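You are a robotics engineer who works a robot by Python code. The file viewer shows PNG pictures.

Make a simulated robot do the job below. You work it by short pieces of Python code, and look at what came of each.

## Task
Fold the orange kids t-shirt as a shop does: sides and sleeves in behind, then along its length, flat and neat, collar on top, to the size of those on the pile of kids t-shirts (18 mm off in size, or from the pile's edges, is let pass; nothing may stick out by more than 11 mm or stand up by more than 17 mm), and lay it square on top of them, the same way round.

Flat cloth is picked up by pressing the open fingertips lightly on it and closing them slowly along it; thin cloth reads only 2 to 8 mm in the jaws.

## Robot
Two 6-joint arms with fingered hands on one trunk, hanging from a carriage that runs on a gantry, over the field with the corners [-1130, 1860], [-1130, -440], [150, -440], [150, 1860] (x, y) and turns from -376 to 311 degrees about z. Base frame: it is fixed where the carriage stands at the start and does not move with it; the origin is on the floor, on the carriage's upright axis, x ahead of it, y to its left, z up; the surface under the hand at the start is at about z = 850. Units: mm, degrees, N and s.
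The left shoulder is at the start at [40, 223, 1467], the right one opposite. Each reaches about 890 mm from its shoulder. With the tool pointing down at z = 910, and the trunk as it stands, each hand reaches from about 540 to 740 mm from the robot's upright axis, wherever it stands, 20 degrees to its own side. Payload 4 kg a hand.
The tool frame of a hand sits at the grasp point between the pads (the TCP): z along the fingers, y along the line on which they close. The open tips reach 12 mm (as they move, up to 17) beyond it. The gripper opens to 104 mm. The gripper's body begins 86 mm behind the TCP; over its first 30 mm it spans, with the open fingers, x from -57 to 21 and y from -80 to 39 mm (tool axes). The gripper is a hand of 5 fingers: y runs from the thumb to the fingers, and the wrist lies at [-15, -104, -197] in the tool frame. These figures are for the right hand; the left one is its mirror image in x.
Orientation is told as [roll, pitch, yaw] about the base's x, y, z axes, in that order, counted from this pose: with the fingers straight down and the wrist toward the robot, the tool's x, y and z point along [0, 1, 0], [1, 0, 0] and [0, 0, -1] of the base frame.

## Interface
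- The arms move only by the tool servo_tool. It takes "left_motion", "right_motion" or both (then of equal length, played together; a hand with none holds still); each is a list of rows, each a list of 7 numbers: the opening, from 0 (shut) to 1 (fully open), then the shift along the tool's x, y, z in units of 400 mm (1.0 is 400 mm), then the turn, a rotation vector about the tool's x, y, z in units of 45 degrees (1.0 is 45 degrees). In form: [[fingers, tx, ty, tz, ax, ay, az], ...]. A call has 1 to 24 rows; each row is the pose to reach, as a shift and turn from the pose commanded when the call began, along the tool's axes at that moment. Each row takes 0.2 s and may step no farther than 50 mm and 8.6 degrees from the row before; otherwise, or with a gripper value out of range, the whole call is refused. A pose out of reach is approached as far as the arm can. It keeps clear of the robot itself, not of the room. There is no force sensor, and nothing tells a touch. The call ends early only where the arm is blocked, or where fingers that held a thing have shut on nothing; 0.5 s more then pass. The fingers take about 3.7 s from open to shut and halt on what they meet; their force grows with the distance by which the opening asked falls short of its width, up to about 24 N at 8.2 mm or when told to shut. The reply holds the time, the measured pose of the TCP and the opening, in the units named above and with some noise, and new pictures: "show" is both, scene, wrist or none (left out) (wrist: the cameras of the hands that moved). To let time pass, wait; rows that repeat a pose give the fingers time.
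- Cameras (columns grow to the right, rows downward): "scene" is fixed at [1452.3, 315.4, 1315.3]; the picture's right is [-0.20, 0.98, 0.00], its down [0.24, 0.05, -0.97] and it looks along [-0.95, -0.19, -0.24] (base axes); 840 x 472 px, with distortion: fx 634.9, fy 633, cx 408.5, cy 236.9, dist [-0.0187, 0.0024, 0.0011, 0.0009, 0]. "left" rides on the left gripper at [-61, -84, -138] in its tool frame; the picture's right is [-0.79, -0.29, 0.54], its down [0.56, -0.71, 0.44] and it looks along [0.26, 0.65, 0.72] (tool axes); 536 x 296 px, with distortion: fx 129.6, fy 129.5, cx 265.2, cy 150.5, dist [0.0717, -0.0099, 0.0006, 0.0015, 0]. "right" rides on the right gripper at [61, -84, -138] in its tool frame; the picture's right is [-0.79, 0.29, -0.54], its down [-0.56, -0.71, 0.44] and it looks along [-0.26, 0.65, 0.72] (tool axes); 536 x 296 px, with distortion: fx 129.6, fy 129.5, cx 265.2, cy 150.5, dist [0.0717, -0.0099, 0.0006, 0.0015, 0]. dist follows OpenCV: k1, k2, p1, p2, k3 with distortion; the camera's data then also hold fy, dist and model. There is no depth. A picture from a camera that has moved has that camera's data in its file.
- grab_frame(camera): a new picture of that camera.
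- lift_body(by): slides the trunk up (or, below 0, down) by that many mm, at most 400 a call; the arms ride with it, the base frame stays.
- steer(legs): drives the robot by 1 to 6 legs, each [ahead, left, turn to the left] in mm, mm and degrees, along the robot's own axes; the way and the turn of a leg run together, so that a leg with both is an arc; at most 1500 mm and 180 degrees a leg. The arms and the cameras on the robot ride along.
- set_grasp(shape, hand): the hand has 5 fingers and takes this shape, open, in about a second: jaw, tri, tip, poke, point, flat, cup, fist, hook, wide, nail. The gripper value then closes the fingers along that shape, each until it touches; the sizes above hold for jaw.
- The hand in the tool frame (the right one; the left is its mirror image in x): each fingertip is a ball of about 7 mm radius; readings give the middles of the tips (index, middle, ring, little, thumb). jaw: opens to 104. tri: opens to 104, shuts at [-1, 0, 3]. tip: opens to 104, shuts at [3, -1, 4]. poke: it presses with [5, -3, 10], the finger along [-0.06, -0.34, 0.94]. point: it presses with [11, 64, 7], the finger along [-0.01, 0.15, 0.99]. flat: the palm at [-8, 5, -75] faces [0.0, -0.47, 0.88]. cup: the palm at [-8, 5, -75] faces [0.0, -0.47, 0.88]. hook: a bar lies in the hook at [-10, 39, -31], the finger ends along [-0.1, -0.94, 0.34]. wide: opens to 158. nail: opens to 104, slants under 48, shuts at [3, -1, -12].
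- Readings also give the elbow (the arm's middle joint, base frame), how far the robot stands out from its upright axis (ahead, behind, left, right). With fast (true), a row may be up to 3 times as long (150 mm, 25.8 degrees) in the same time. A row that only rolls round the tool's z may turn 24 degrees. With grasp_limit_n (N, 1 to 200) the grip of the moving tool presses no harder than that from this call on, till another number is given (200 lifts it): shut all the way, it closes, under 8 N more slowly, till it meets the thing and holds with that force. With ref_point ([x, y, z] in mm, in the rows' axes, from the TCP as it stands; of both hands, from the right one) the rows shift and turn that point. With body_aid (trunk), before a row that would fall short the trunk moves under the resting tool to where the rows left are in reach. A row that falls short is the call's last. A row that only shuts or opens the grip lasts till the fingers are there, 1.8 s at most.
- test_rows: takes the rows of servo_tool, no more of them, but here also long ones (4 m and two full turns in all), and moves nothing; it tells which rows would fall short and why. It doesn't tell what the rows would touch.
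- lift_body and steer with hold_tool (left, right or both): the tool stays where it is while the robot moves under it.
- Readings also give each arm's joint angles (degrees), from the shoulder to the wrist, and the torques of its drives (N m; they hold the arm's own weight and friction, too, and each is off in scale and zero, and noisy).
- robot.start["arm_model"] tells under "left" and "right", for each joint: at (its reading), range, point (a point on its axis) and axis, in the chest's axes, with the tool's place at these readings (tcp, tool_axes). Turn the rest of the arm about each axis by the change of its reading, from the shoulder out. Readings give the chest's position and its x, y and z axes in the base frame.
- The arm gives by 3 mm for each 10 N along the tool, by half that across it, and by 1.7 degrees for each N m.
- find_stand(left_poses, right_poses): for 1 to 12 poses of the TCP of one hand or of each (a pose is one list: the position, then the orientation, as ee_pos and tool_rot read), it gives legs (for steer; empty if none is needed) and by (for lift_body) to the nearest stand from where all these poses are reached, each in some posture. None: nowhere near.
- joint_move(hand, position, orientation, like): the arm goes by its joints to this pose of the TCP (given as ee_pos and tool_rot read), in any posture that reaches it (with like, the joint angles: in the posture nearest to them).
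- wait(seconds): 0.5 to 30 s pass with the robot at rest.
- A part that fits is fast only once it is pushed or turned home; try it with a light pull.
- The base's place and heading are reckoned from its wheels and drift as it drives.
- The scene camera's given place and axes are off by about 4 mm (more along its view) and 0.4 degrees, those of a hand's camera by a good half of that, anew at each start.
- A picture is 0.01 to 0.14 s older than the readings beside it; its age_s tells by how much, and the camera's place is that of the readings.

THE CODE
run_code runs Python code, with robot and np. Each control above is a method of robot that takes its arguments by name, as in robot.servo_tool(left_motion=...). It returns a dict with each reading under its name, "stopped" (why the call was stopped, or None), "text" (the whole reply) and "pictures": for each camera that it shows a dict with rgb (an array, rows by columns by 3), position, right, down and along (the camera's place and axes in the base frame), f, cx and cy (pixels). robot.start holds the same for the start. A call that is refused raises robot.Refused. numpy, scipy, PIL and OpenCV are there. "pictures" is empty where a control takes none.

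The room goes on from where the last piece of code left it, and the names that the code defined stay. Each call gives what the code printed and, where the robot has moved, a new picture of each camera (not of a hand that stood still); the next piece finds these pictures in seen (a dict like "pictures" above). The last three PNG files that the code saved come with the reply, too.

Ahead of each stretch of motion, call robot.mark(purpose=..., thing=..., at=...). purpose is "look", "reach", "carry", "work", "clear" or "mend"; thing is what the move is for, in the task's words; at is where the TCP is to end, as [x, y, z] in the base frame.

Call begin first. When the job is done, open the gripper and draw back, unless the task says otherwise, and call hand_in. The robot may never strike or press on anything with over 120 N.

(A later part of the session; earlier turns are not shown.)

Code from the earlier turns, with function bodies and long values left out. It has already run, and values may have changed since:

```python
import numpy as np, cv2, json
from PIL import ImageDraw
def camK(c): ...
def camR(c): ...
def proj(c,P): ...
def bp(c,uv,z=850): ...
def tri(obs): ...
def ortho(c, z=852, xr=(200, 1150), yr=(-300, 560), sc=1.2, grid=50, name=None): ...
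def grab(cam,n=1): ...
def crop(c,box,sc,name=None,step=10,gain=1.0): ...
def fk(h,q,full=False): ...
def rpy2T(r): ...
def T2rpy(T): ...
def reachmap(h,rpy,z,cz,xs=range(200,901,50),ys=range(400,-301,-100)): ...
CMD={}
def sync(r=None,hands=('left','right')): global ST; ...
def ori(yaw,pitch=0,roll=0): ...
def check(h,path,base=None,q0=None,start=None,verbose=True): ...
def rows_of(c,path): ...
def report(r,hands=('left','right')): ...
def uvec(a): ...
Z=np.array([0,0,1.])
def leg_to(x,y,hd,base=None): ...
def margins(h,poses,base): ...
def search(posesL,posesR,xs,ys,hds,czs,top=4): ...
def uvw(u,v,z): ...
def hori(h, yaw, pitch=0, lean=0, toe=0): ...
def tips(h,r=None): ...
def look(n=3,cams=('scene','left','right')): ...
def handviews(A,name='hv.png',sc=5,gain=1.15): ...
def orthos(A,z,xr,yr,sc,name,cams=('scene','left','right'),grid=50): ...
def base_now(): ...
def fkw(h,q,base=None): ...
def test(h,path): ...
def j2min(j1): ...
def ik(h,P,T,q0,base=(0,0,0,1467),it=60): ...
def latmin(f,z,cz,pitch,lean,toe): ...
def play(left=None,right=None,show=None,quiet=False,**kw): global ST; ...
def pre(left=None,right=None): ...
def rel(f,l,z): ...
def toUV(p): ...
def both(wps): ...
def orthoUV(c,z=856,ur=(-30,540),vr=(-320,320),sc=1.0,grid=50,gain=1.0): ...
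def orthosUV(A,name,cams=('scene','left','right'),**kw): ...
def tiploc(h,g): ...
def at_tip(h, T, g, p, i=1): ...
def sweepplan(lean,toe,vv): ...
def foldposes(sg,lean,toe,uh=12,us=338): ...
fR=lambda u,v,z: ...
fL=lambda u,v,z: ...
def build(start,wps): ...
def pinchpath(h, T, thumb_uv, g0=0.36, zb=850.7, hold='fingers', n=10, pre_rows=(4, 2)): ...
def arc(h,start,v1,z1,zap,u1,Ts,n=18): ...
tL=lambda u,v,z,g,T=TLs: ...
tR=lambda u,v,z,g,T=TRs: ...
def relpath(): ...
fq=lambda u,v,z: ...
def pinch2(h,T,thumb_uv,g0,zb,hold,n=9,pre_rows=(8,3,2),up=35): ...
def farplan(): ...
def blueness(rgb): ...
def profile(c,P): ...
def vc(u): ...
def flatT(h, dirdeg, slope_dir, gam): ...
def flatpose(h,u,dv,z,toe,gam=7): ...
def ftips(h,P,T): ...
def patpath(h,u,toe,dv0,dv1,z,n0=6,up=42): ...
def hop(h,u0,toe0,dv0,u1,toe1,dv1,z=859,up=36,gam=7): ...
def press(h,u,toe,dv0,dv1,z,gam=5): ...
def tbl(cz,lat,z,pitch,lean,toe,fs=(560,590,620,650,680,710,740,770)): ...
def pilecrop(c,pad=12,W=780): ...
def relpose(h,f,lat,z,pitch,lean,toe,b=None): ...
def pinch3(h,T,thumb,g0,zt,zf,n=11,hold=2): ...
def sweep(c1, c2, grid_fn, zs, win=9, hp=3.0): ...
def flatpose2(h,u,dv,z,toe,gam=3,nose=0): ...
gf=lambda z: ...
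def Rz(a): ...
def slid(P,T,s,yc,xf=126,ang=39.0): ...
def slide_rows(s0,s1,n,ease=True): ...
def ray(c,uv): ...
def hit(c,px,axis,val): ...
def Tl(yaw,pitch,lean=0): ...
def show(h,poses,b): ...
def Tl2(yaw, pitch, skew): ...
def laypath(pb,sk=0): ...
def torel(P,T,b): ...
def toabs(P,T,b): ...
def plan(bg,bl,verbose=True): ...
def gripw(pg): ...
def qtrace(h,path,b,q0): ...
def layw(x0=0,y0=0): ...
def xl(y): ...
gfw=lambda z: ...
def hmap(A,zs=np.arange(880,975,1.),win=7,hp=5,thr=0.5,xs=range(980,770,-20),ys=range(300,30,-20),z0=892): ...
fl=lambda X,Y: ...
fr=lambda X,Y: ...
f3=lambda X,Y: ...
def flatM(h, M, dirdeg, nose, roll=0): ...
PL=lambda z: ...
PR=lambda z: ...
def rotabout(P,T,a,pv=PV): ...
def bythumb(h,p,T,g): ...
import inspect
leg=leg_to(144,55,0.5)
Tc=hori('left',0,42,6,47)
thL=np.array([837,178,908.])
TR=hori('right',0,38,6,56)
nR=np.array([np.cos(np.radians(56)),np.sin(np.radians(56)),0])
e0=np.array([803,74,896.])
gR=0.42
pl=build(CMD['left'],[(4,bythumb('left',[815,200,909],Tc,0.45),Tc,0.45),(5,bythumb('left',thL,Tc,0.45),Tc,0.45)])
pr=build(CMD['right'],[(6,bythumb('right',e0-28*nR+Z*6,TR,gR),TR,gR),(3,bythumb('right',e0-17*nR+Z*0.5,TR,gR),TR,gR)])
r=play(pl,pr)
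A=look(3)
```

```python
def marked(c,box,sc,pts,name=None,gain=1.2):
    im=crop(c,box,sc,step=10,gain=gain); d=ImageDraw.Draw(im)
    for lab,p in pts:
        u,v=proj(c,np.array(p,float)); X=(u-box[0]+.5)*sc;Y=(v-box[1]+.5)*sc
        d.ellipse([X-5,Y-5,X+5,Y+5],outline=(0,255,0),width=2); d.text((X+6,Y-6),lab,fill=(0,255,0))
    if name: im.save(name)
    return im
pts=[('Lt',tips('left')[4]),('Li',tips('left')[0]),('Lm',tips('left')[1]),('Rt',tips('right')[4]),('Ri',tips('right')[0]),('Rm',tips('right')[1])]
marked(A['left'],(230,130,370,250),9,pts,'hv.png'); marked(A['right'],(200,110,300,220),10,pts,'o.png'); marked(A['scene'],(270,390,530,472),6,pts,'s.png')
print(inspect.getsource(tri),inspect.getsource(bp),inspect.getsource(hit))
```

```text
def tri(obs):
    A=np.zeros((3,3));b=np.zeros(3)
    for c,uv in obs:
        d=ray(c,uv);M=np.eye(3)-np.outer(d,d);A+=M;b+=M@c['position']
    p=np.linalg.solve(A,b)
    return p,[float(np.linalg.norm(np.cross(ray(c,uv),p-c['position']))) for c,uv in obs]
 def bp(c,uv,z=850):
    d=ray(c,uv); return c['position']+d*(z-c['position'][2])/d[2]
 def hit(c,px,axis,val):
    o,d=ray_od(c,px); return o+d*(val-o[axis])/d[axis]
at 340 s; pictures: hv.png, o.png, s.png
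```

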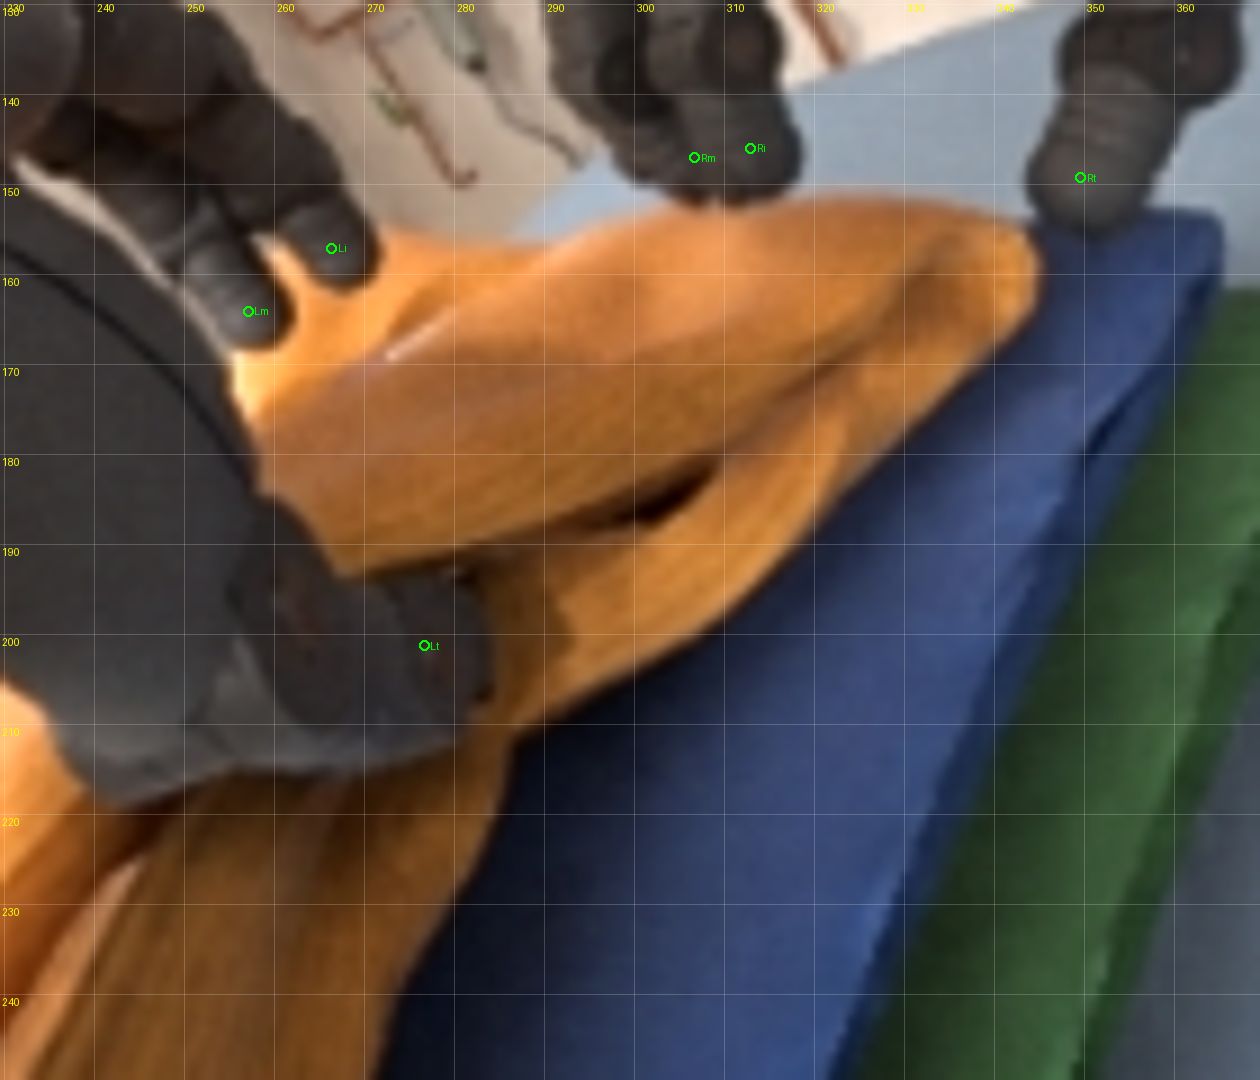

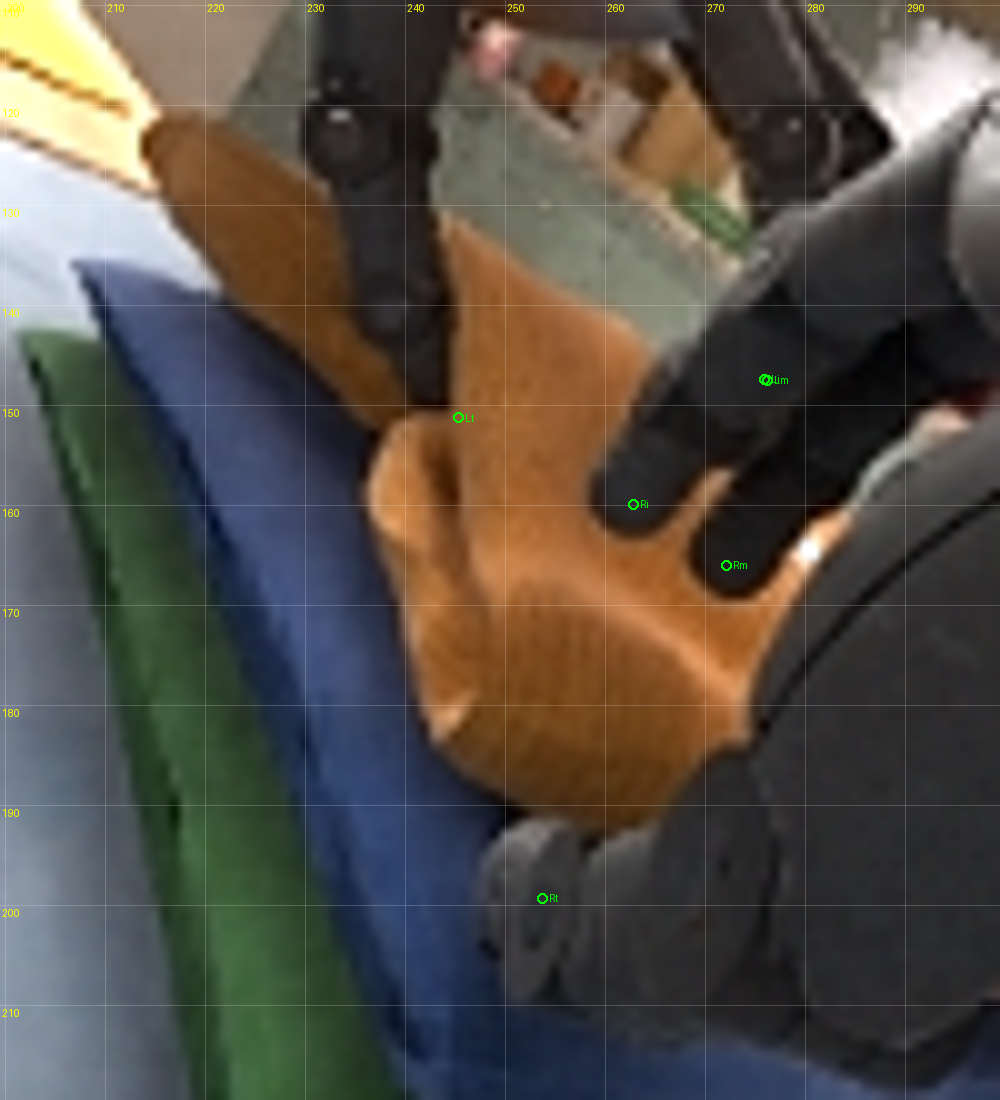

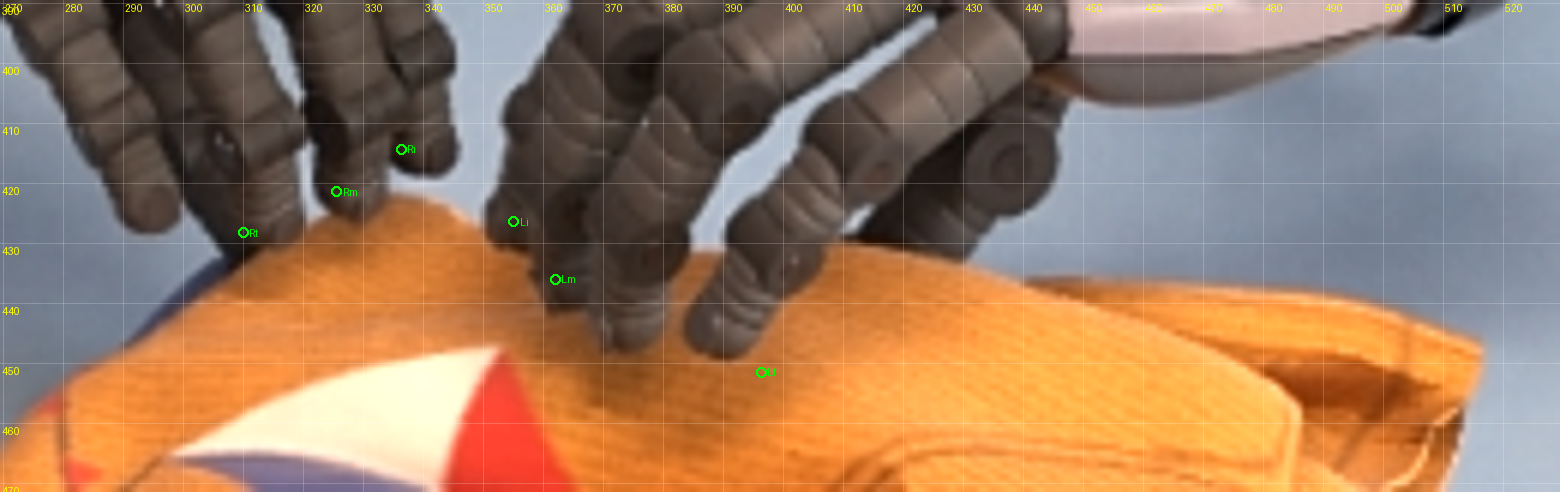

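```python
def closing(h,T,th0,th1,g0,n,hold=2):
    out=[]
    for k in range(1,n+hold+1):
        s=min(1,k/n); g=g0*(1-s); out.append((bythumb(h,np.array(th0)*(1-s)+np.array(th1)*s,T,max(g,0.06)),T,g))
    return out
pl=closing('left',Tc,thL,thL+[1,-1,0],0.45,10,hold=5)
pr=build(CMD['right'],[(3,bythumb('right',e0-6*nR,TR,gR),TR,gR)])+closing('right',TR,e0-6*nR,e0+11*nR,gR,10,hold=2)
print(pre(pl,pr))
r=play(pl,pr,grasp_limit_n=14)
A=look(3)
print(tips('left').round(0)); print(tips('right').round(0))
def v3(A):
    crop(A['scene'],(240,340,540,472),5,'s.png',step=0,gain=1.1)
    crop(A['left'],(170,110,380,296),6,'hv.png',step=0,gain=1.2)
    crop(A['right'],(170,95,330,250),7,'o.png',step=0,gain=1.2)
v3(A)
```

```text
left: rows 15 margin 16.1 at 0 q=[ 37.  -2.   0.  71.  63. -59. -56.] err 0.0 step 2.4mm 0.0deg dq 0.3 elbow z 982
right: rows 15 margin 12.7 at 2 q=[ 35.  -5.   0.  75.  59. -67. -56.] err 0.0 step 4.5mm 0.0deg dq 0.9 elbow z 979
True
t 342.8 stopped None base [143.0, 105.2, 0.6] chest 1245.5
  left [842.1, 172.7, 916.9] [-5.9, -42.2, -47.1] w 0.0 dev [ 0.3 -0.6  0.7] q [35.3, -1.2, 0.0, 72.1, 64.3, -58.6, -57.5]
  right [812.9, 87.1, 905.1] [5.8, -38.0, 56.0] w 14.8 dev [ 0.3 -0.7  1.3] q [34.9, -4.9, 0.0, 72.8, 60.1, -66.4, -57.8]
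[[841. 164. 917.]
 [855. 173. 915.]
 [863. 187. 916.]
 [871. 206. 924.]
 [837. 177. 906.]]
[[814. 101. 911.]
 [829.  94. 912.]
 [842.  82. 909.]
 [853.  65. 918.]
 [810.  83. 901.]]
at 344 s; pictures: scene, right, left, s.png, hv.png, o.png
```

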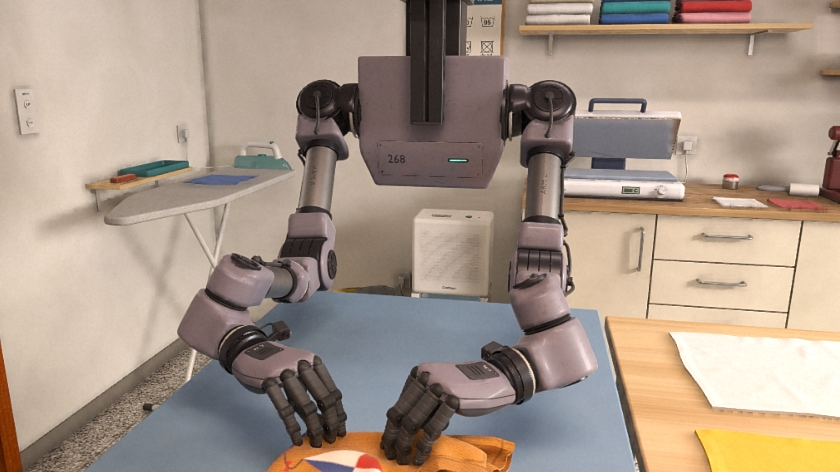

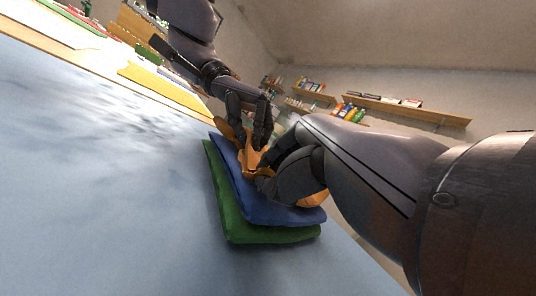

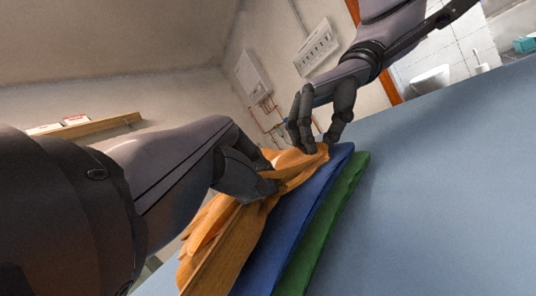

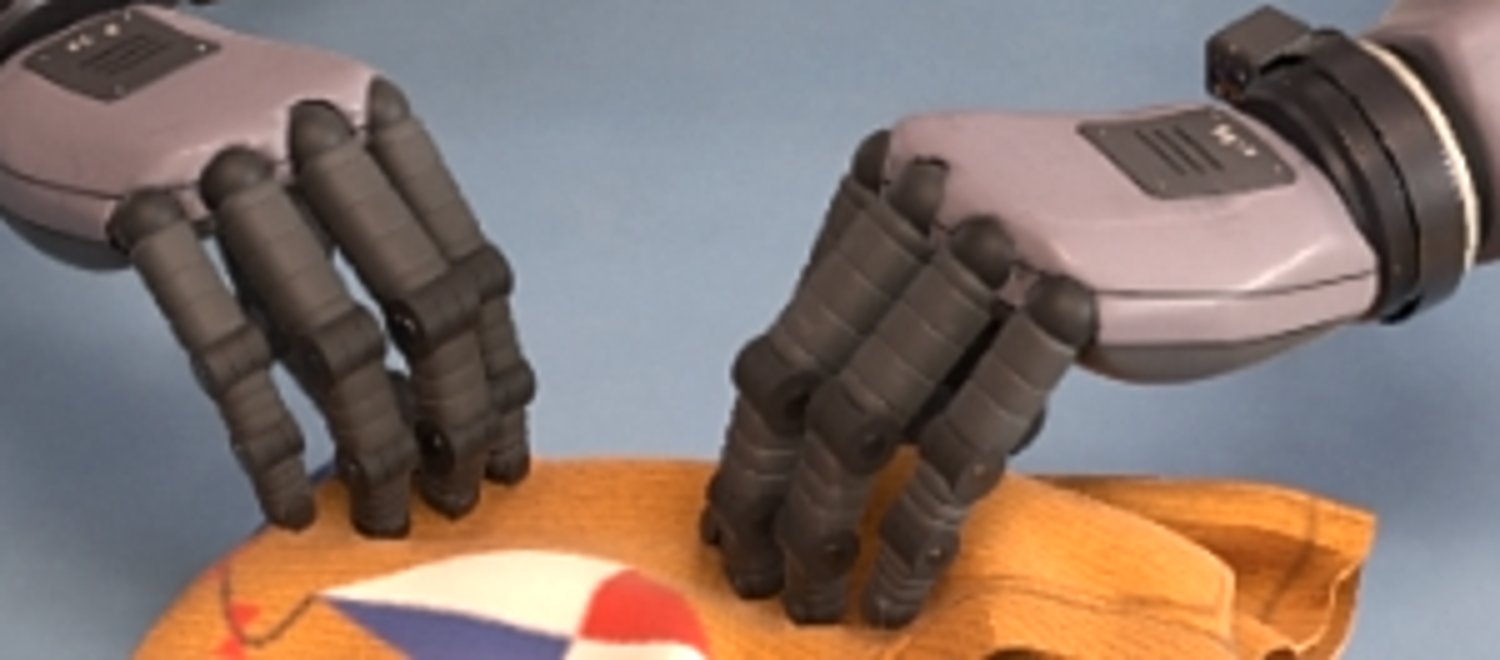

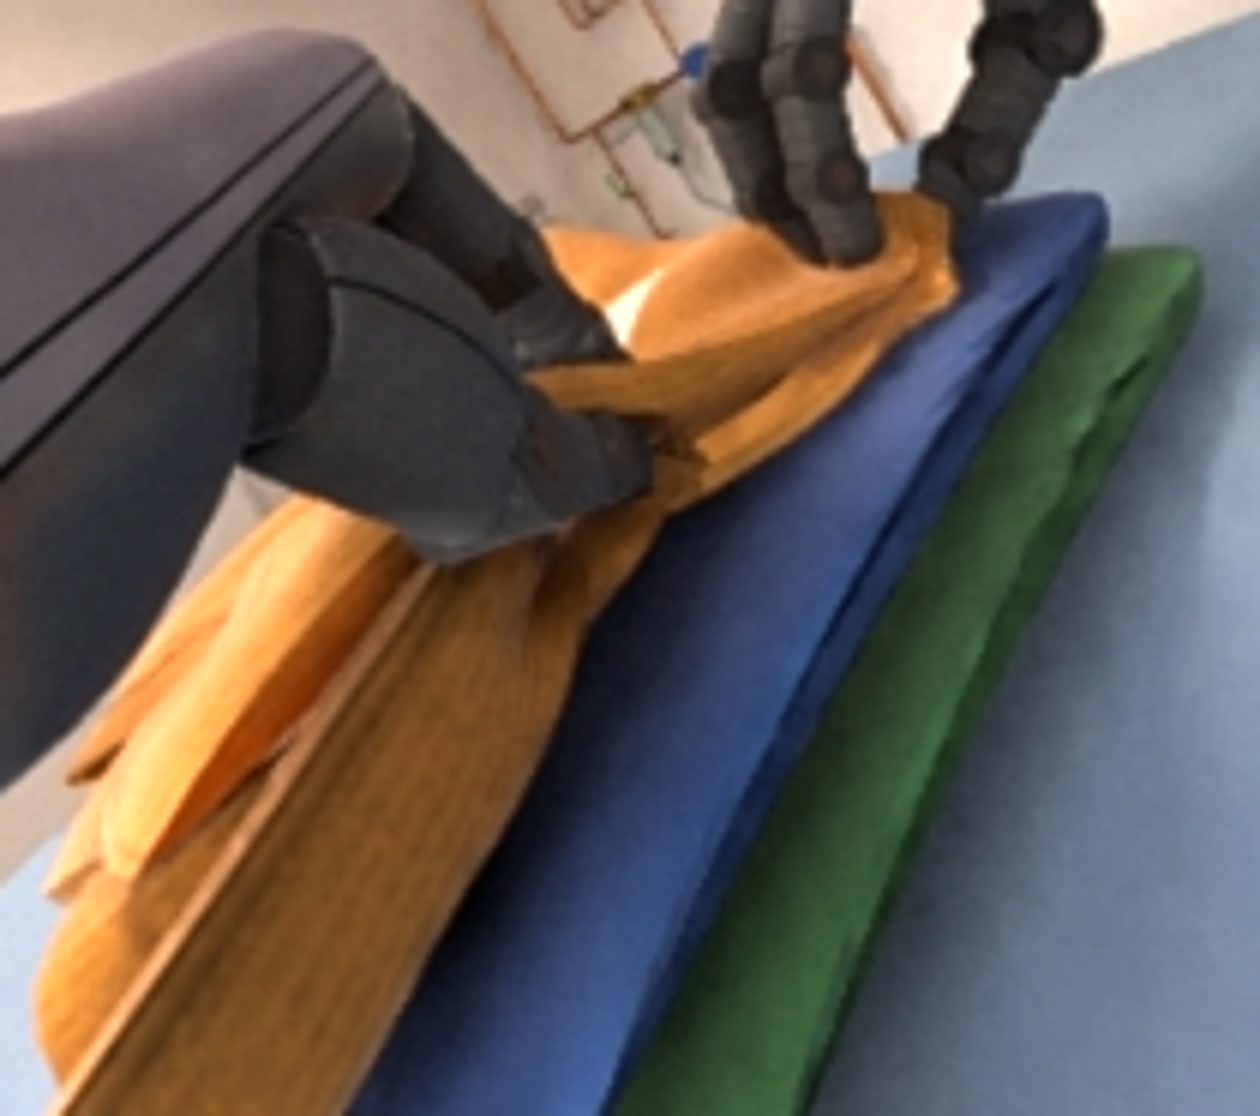

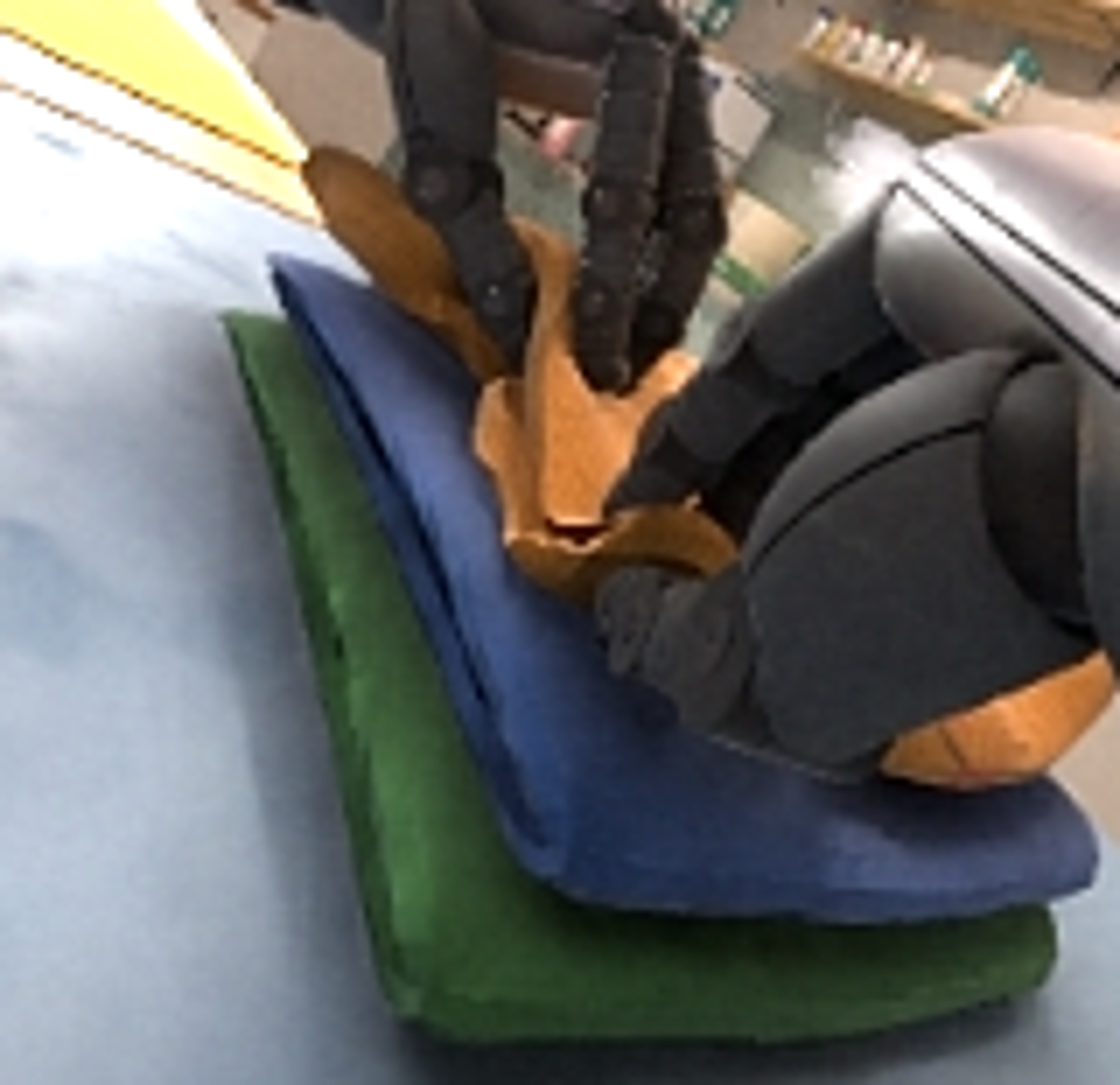

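```python
PL0,TL0,_=CMD['left']; PR0,TR0,_=CMD['right']
PL1=np.array([812,150,934.]); TL1=Rz(13)@TL0
PR1=np.array([806,65,920.]); TR1=Rz(16)@TR0
pl=build(CMD['left'],[(3,PL0+[-4,-2,14],TL0,0),(7,PL1,TL1,0)])
pr=build(CMD['right'],[(3,PR0+[-1,-2,12],TR0,0),(7,PR1,TR1,0)])
ok=pre(pl,pr); print(ok)
if ok:
    r=play(pl,pr); A=look(3); print(tips('left').round(0)); print(tips('right').round(0)); v3(A)
```

```text
left: rows 10 margin 1.7 at 9 q=[ 24. -12.   0.  91.  40. -53. -42.] err 0.0 step 6.2mm 1.9deg dq 3.4 elbow z 950
right: rows 10 margin 12.7 at 1 q=[ 35.  -5.   0.  74.  60. -67. -56.] err 0.0 step 5.0mm 2.3deg dq 3.7 elbow z 982
True
t 346.4 stopped None base [143.0, 105.2, 0.6] chest 1245.5
  left [811.9, 150.0, 934.8] [-5.9, -41.9, -34.0] w 0.0 dev [-0.1  0.   0.8] q [23.9, -11.8, 0.0, 91.2, 39.9, -52.8, -42.0]
  right [805.5, 64.8, 920.1] [6.2, -37.9, 72.0] w 10.7 dev [-0.5 -0.2  0.1] q [46.5, 0.7, 0.0, 56.0, 73.0, -80.9, -69.4]
[[812. 142. 934.]
 [824. 153. 932.]
 [828. 170. 932.]
 [833. 189. 940.]
 [806. 153. 924.]]
[[802.  78. 925.]
 [820.  75. 926.]
 [834.  65. 922.]
 [850.  53. 931.]
 [804.  61. 916.]]
at 347 s; pictures: scene, right, left, s.png, hv.png, o.png
```

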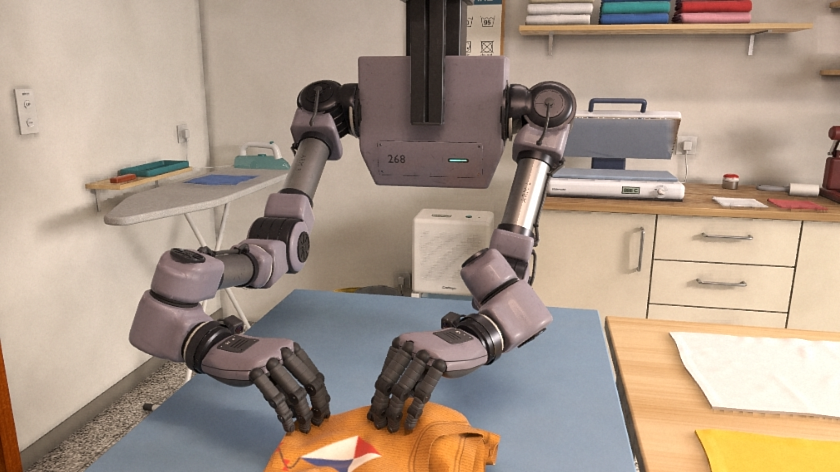

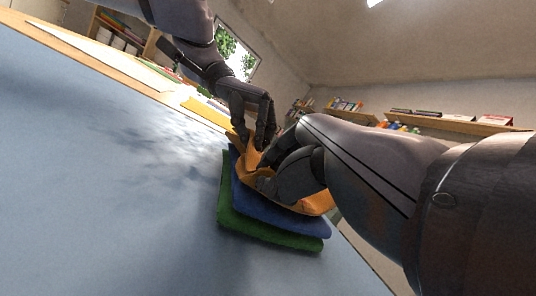

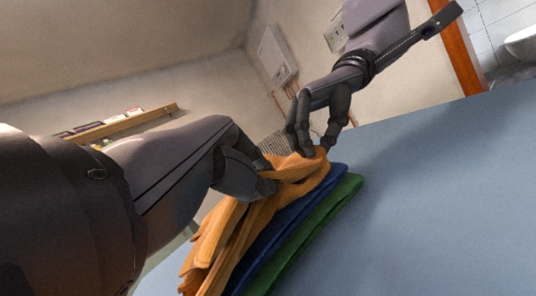

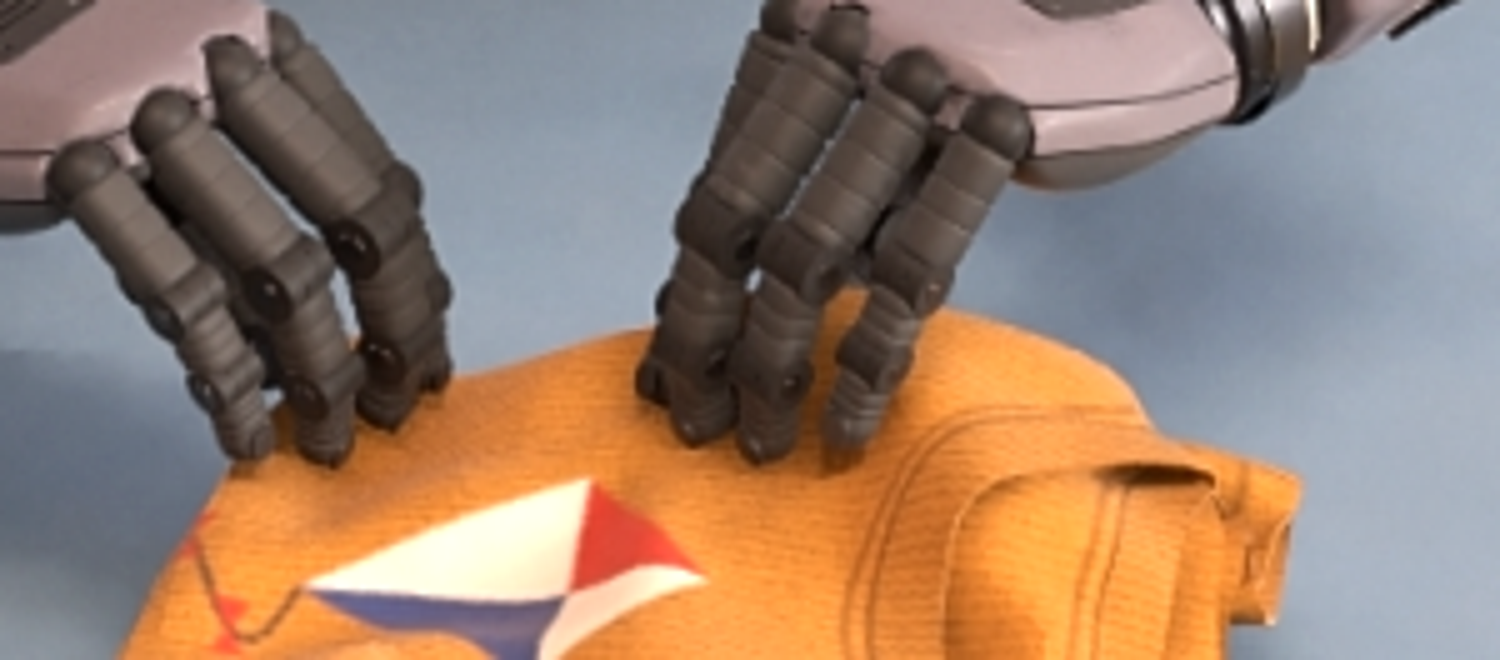

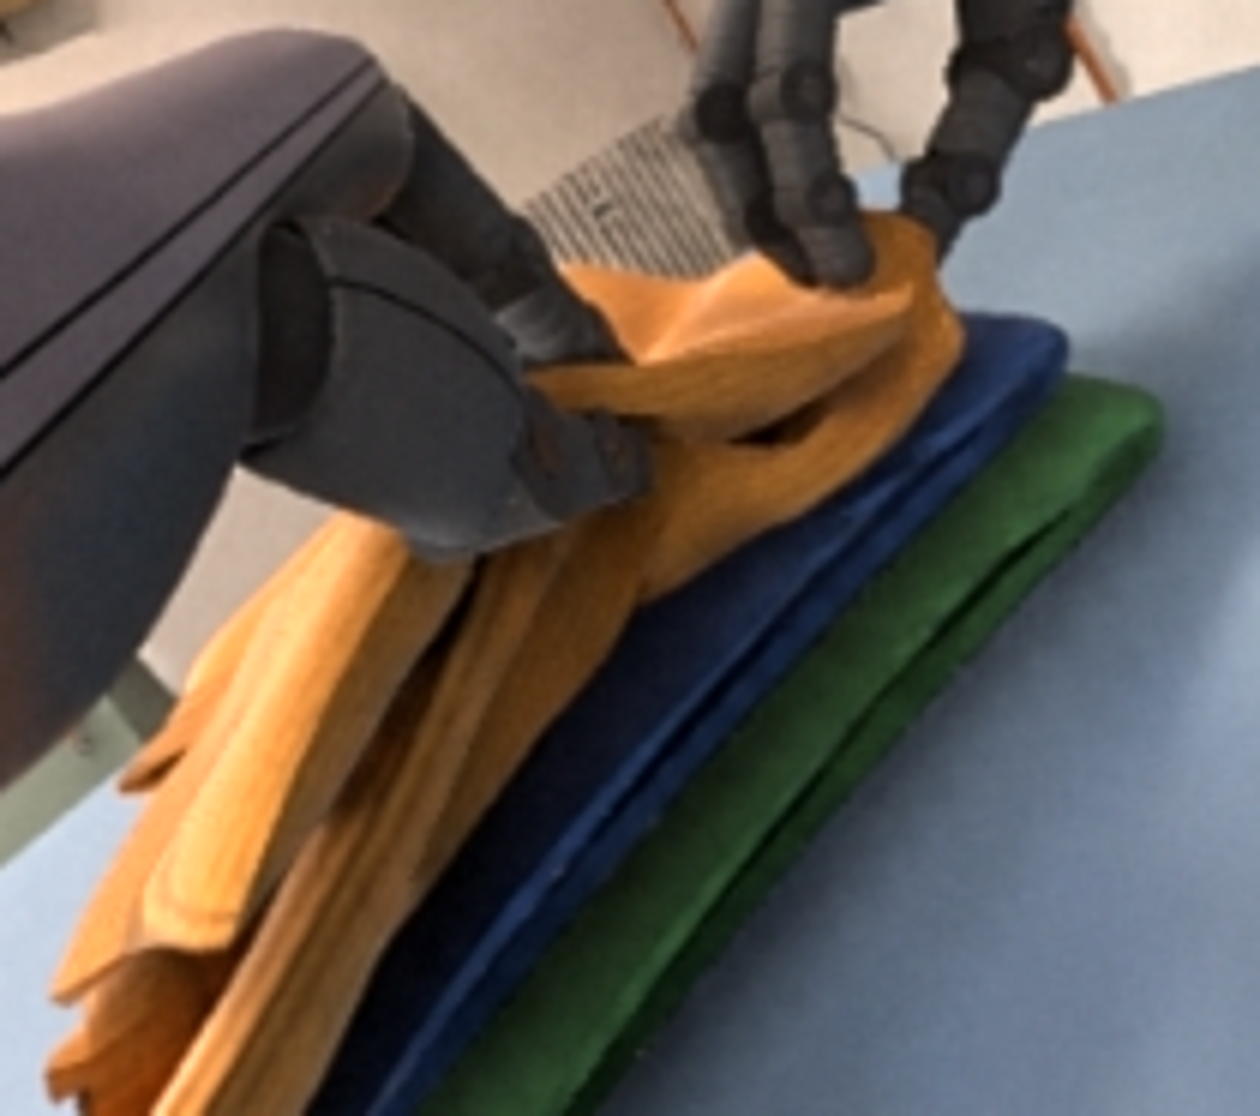

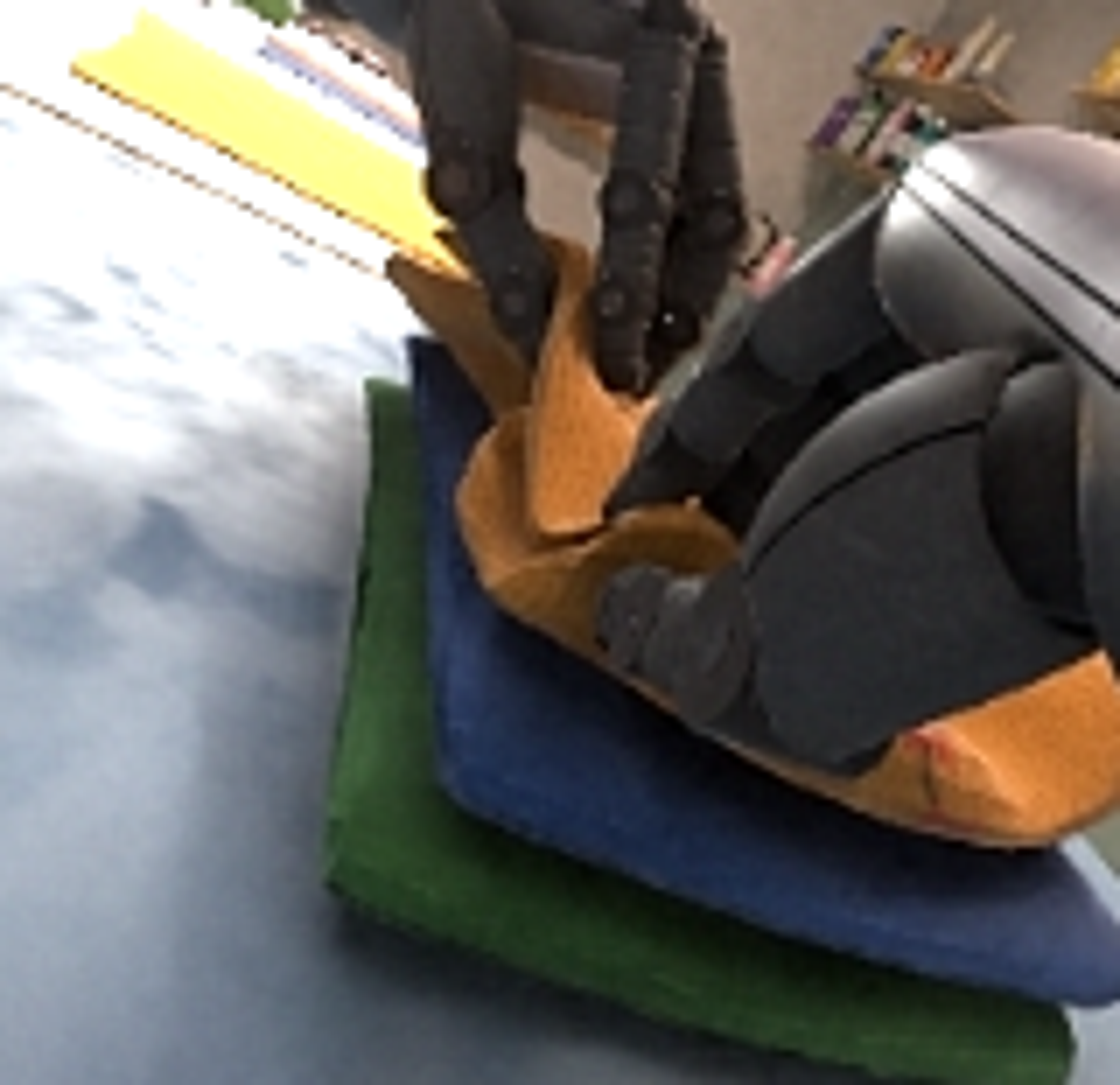

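```python
marked(A['scene'],(260,390,520,472),6,[],'s.png',gain=1.05)
marked(A['left'],(165,150,300,296),8,[],'hv.png')
orthos(A,915,(740,1020),(0,340),1.8,'o.png')
```

```text
at 347 s; pictures: s.png, hv.png, o.png
```

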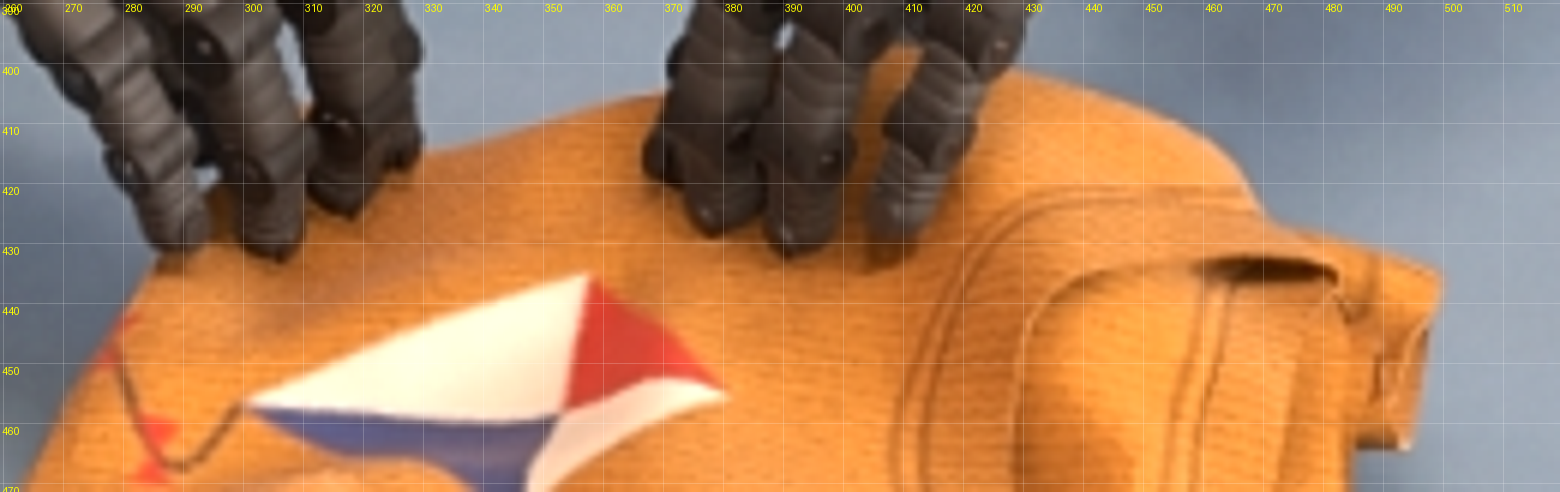

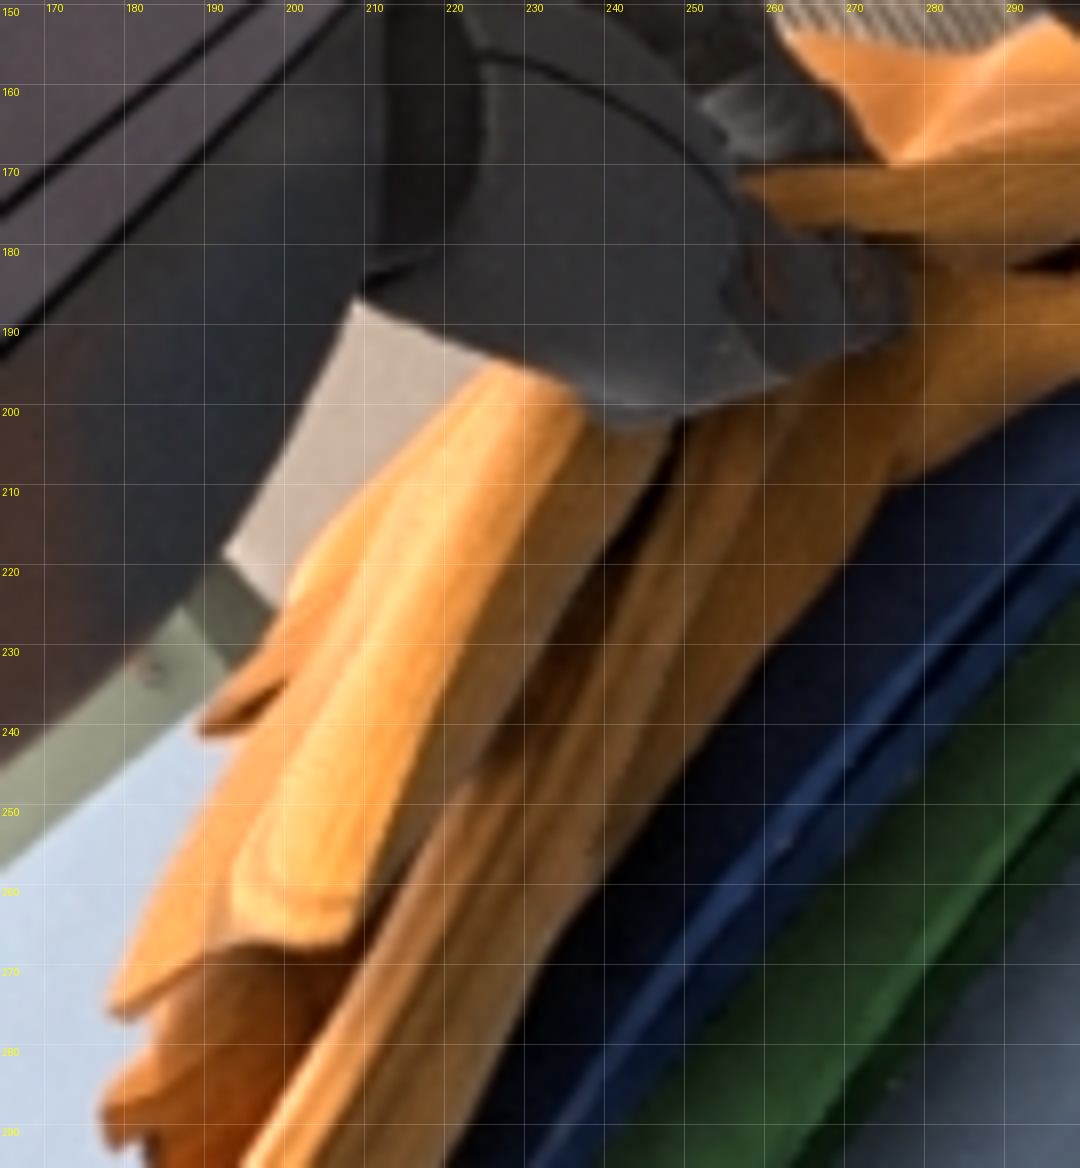

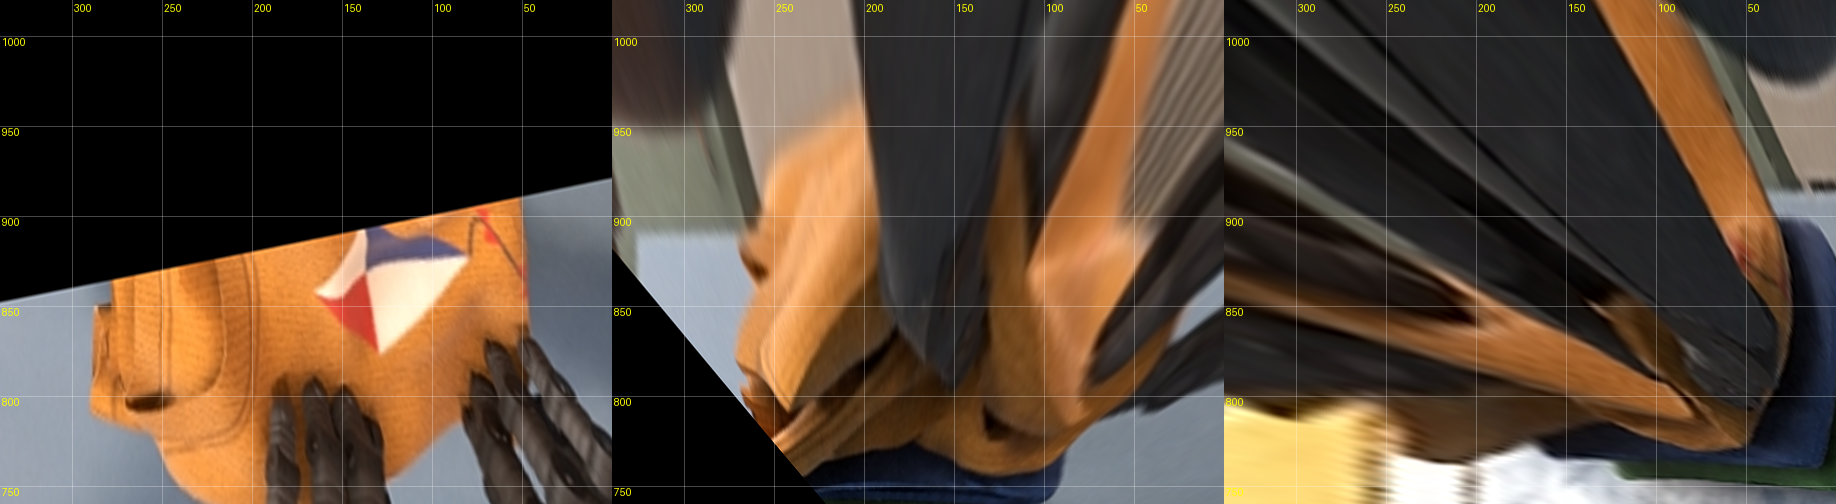

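```python
S,L,R_=A['scene'],A['left'],A['right']
for nm,obs in [('collar pt',[(S,(482,436)),(L,(178,276))]),('collar pt b',[(S,(482,436)),(L,(189,241))]),('shoulder',[(S,(464,415)),(L,(196,264))]),('shoulder2',[(S,(464,415)),(L,(207,266))]),('shoulder3',[(S,(464,415)),(R_,(232.5,128.5))]),('hem',[(S,(499,434)),(R_,(225.7,131.9))]),('hem2',[(S,(494,463)),(L,(178,289))]),
   ('hem edge kink',[(L,(276,210)),(R_,(241,153))])]:
    p,e=tri(obs); print(nm,p.round(0),np.round(e,1))
for uv in [(235,166),(236,172),(239,179),(244,182)]:
    print(uv,[bp(R_,uv,z).round(0) for z in (895,905,915)])
for uv in [(330,165),(324,178),(310,190),(276,210),(250,245),(222,293)]:
    print(uv,[bp(L,uv,z).round(0) for z in (892,900,910)])
```

```text
collar pt [808. 268. 921.] [2.4 2.4]
collar pt b [830. 263. 932.] [9.2 9.2]
shoulder [780. 245. 929.] [2. 2.]
shoulder2 [774. 242. 925.] [4.7 4.7]
shoulder3 [778. 246. 927.] [1.6 1.6]
hem [774. 287. 903.] [2.7 2.7]
hem2 [829. 284. 902.] [2.8 2.8]
hem edge kink [799. 166. 903.] [1.6 1.6]
(235, 166) [array([787., 122., 895.]), array([778., 100., 905.]), array([770.,  79., 915.])]
(236, 172) [array([786., 103., 895.]), array([778.,  84., 905.]), array([770.,  64., 915.])]
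(239, 179) [array([789.,  87., 895.]), array([780.,  69., 905.]), array([772.,  52., 915.])]
(244, 182) [array([796.,  83., 895.]), array([787.,  66., 905.]), array([778.,  49., 915.])]
(330, 165) [array([799.,  61., 892.]), array([786.,  73., 900.]), array([771.,  88., 910.])]
(324, 178) [array([788.,  92., 892.]), array([777., 101., 900.]), array([762., 113., 910.])]
(310, 190) [array([792., 117., 892.]), array([780., 124., 900.]), array([765., 133., 910.])]
(276, 210) [array([815., 162., 892.]), array([801., 166., 900.]), array([784., 170., 910.])]
(250, 245) [array([804., 209., 892.]), array([791., 208., 900.]), array([775., 207., 910.])]
(222, 293) [array([788., 243., 892.]), array([776., 240., 900.]), array([762., 235., 910.])]
at 347 s; pictures: none, as the robot has not moved
```

```python
pts=[('p',(x,41,887)) for x in (787,830,880,930,972)]
marked(R_,(210,150,350,260),9,pts,'hv.png')
for uv in [(305,201),(315,216),(330,209)]:
    print(uv,[bp(R_,uv,z).round(0) for z in (892,900,910,920)])
print(tri([(R_,(303.5,201)),(S,(277,448))]))
print(tri([(R_,(303,209)),(S,(281,442))]))
```

```text
(305, 201) [array([943.,  96., 892.]), array([923.,  82., 900.]), array([898.,  64., 910.]), array([873.,  45., 920.])]
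(315, 216) [array([937.,  60., 892.]), array([917.,  48., 900.]), array([893.,  34., 910.]), array([869.,  20., 920.])]
(330, 209) [array([1037.,  101.,  892.]), array([1009.,   86.,  900.]), array([973.,  68., 910.]), array([938.,  49., 920.])]
(array([872.7862207 ,  49.19523054, 918.27052865]), [1.6888325129386546, 1.6888325129387602])
(array([861.20270459,  42.22074688, 915.39315051]), [8.143852613851958, 8.143852613852003])
at 347 s; pictures: hv.png
```

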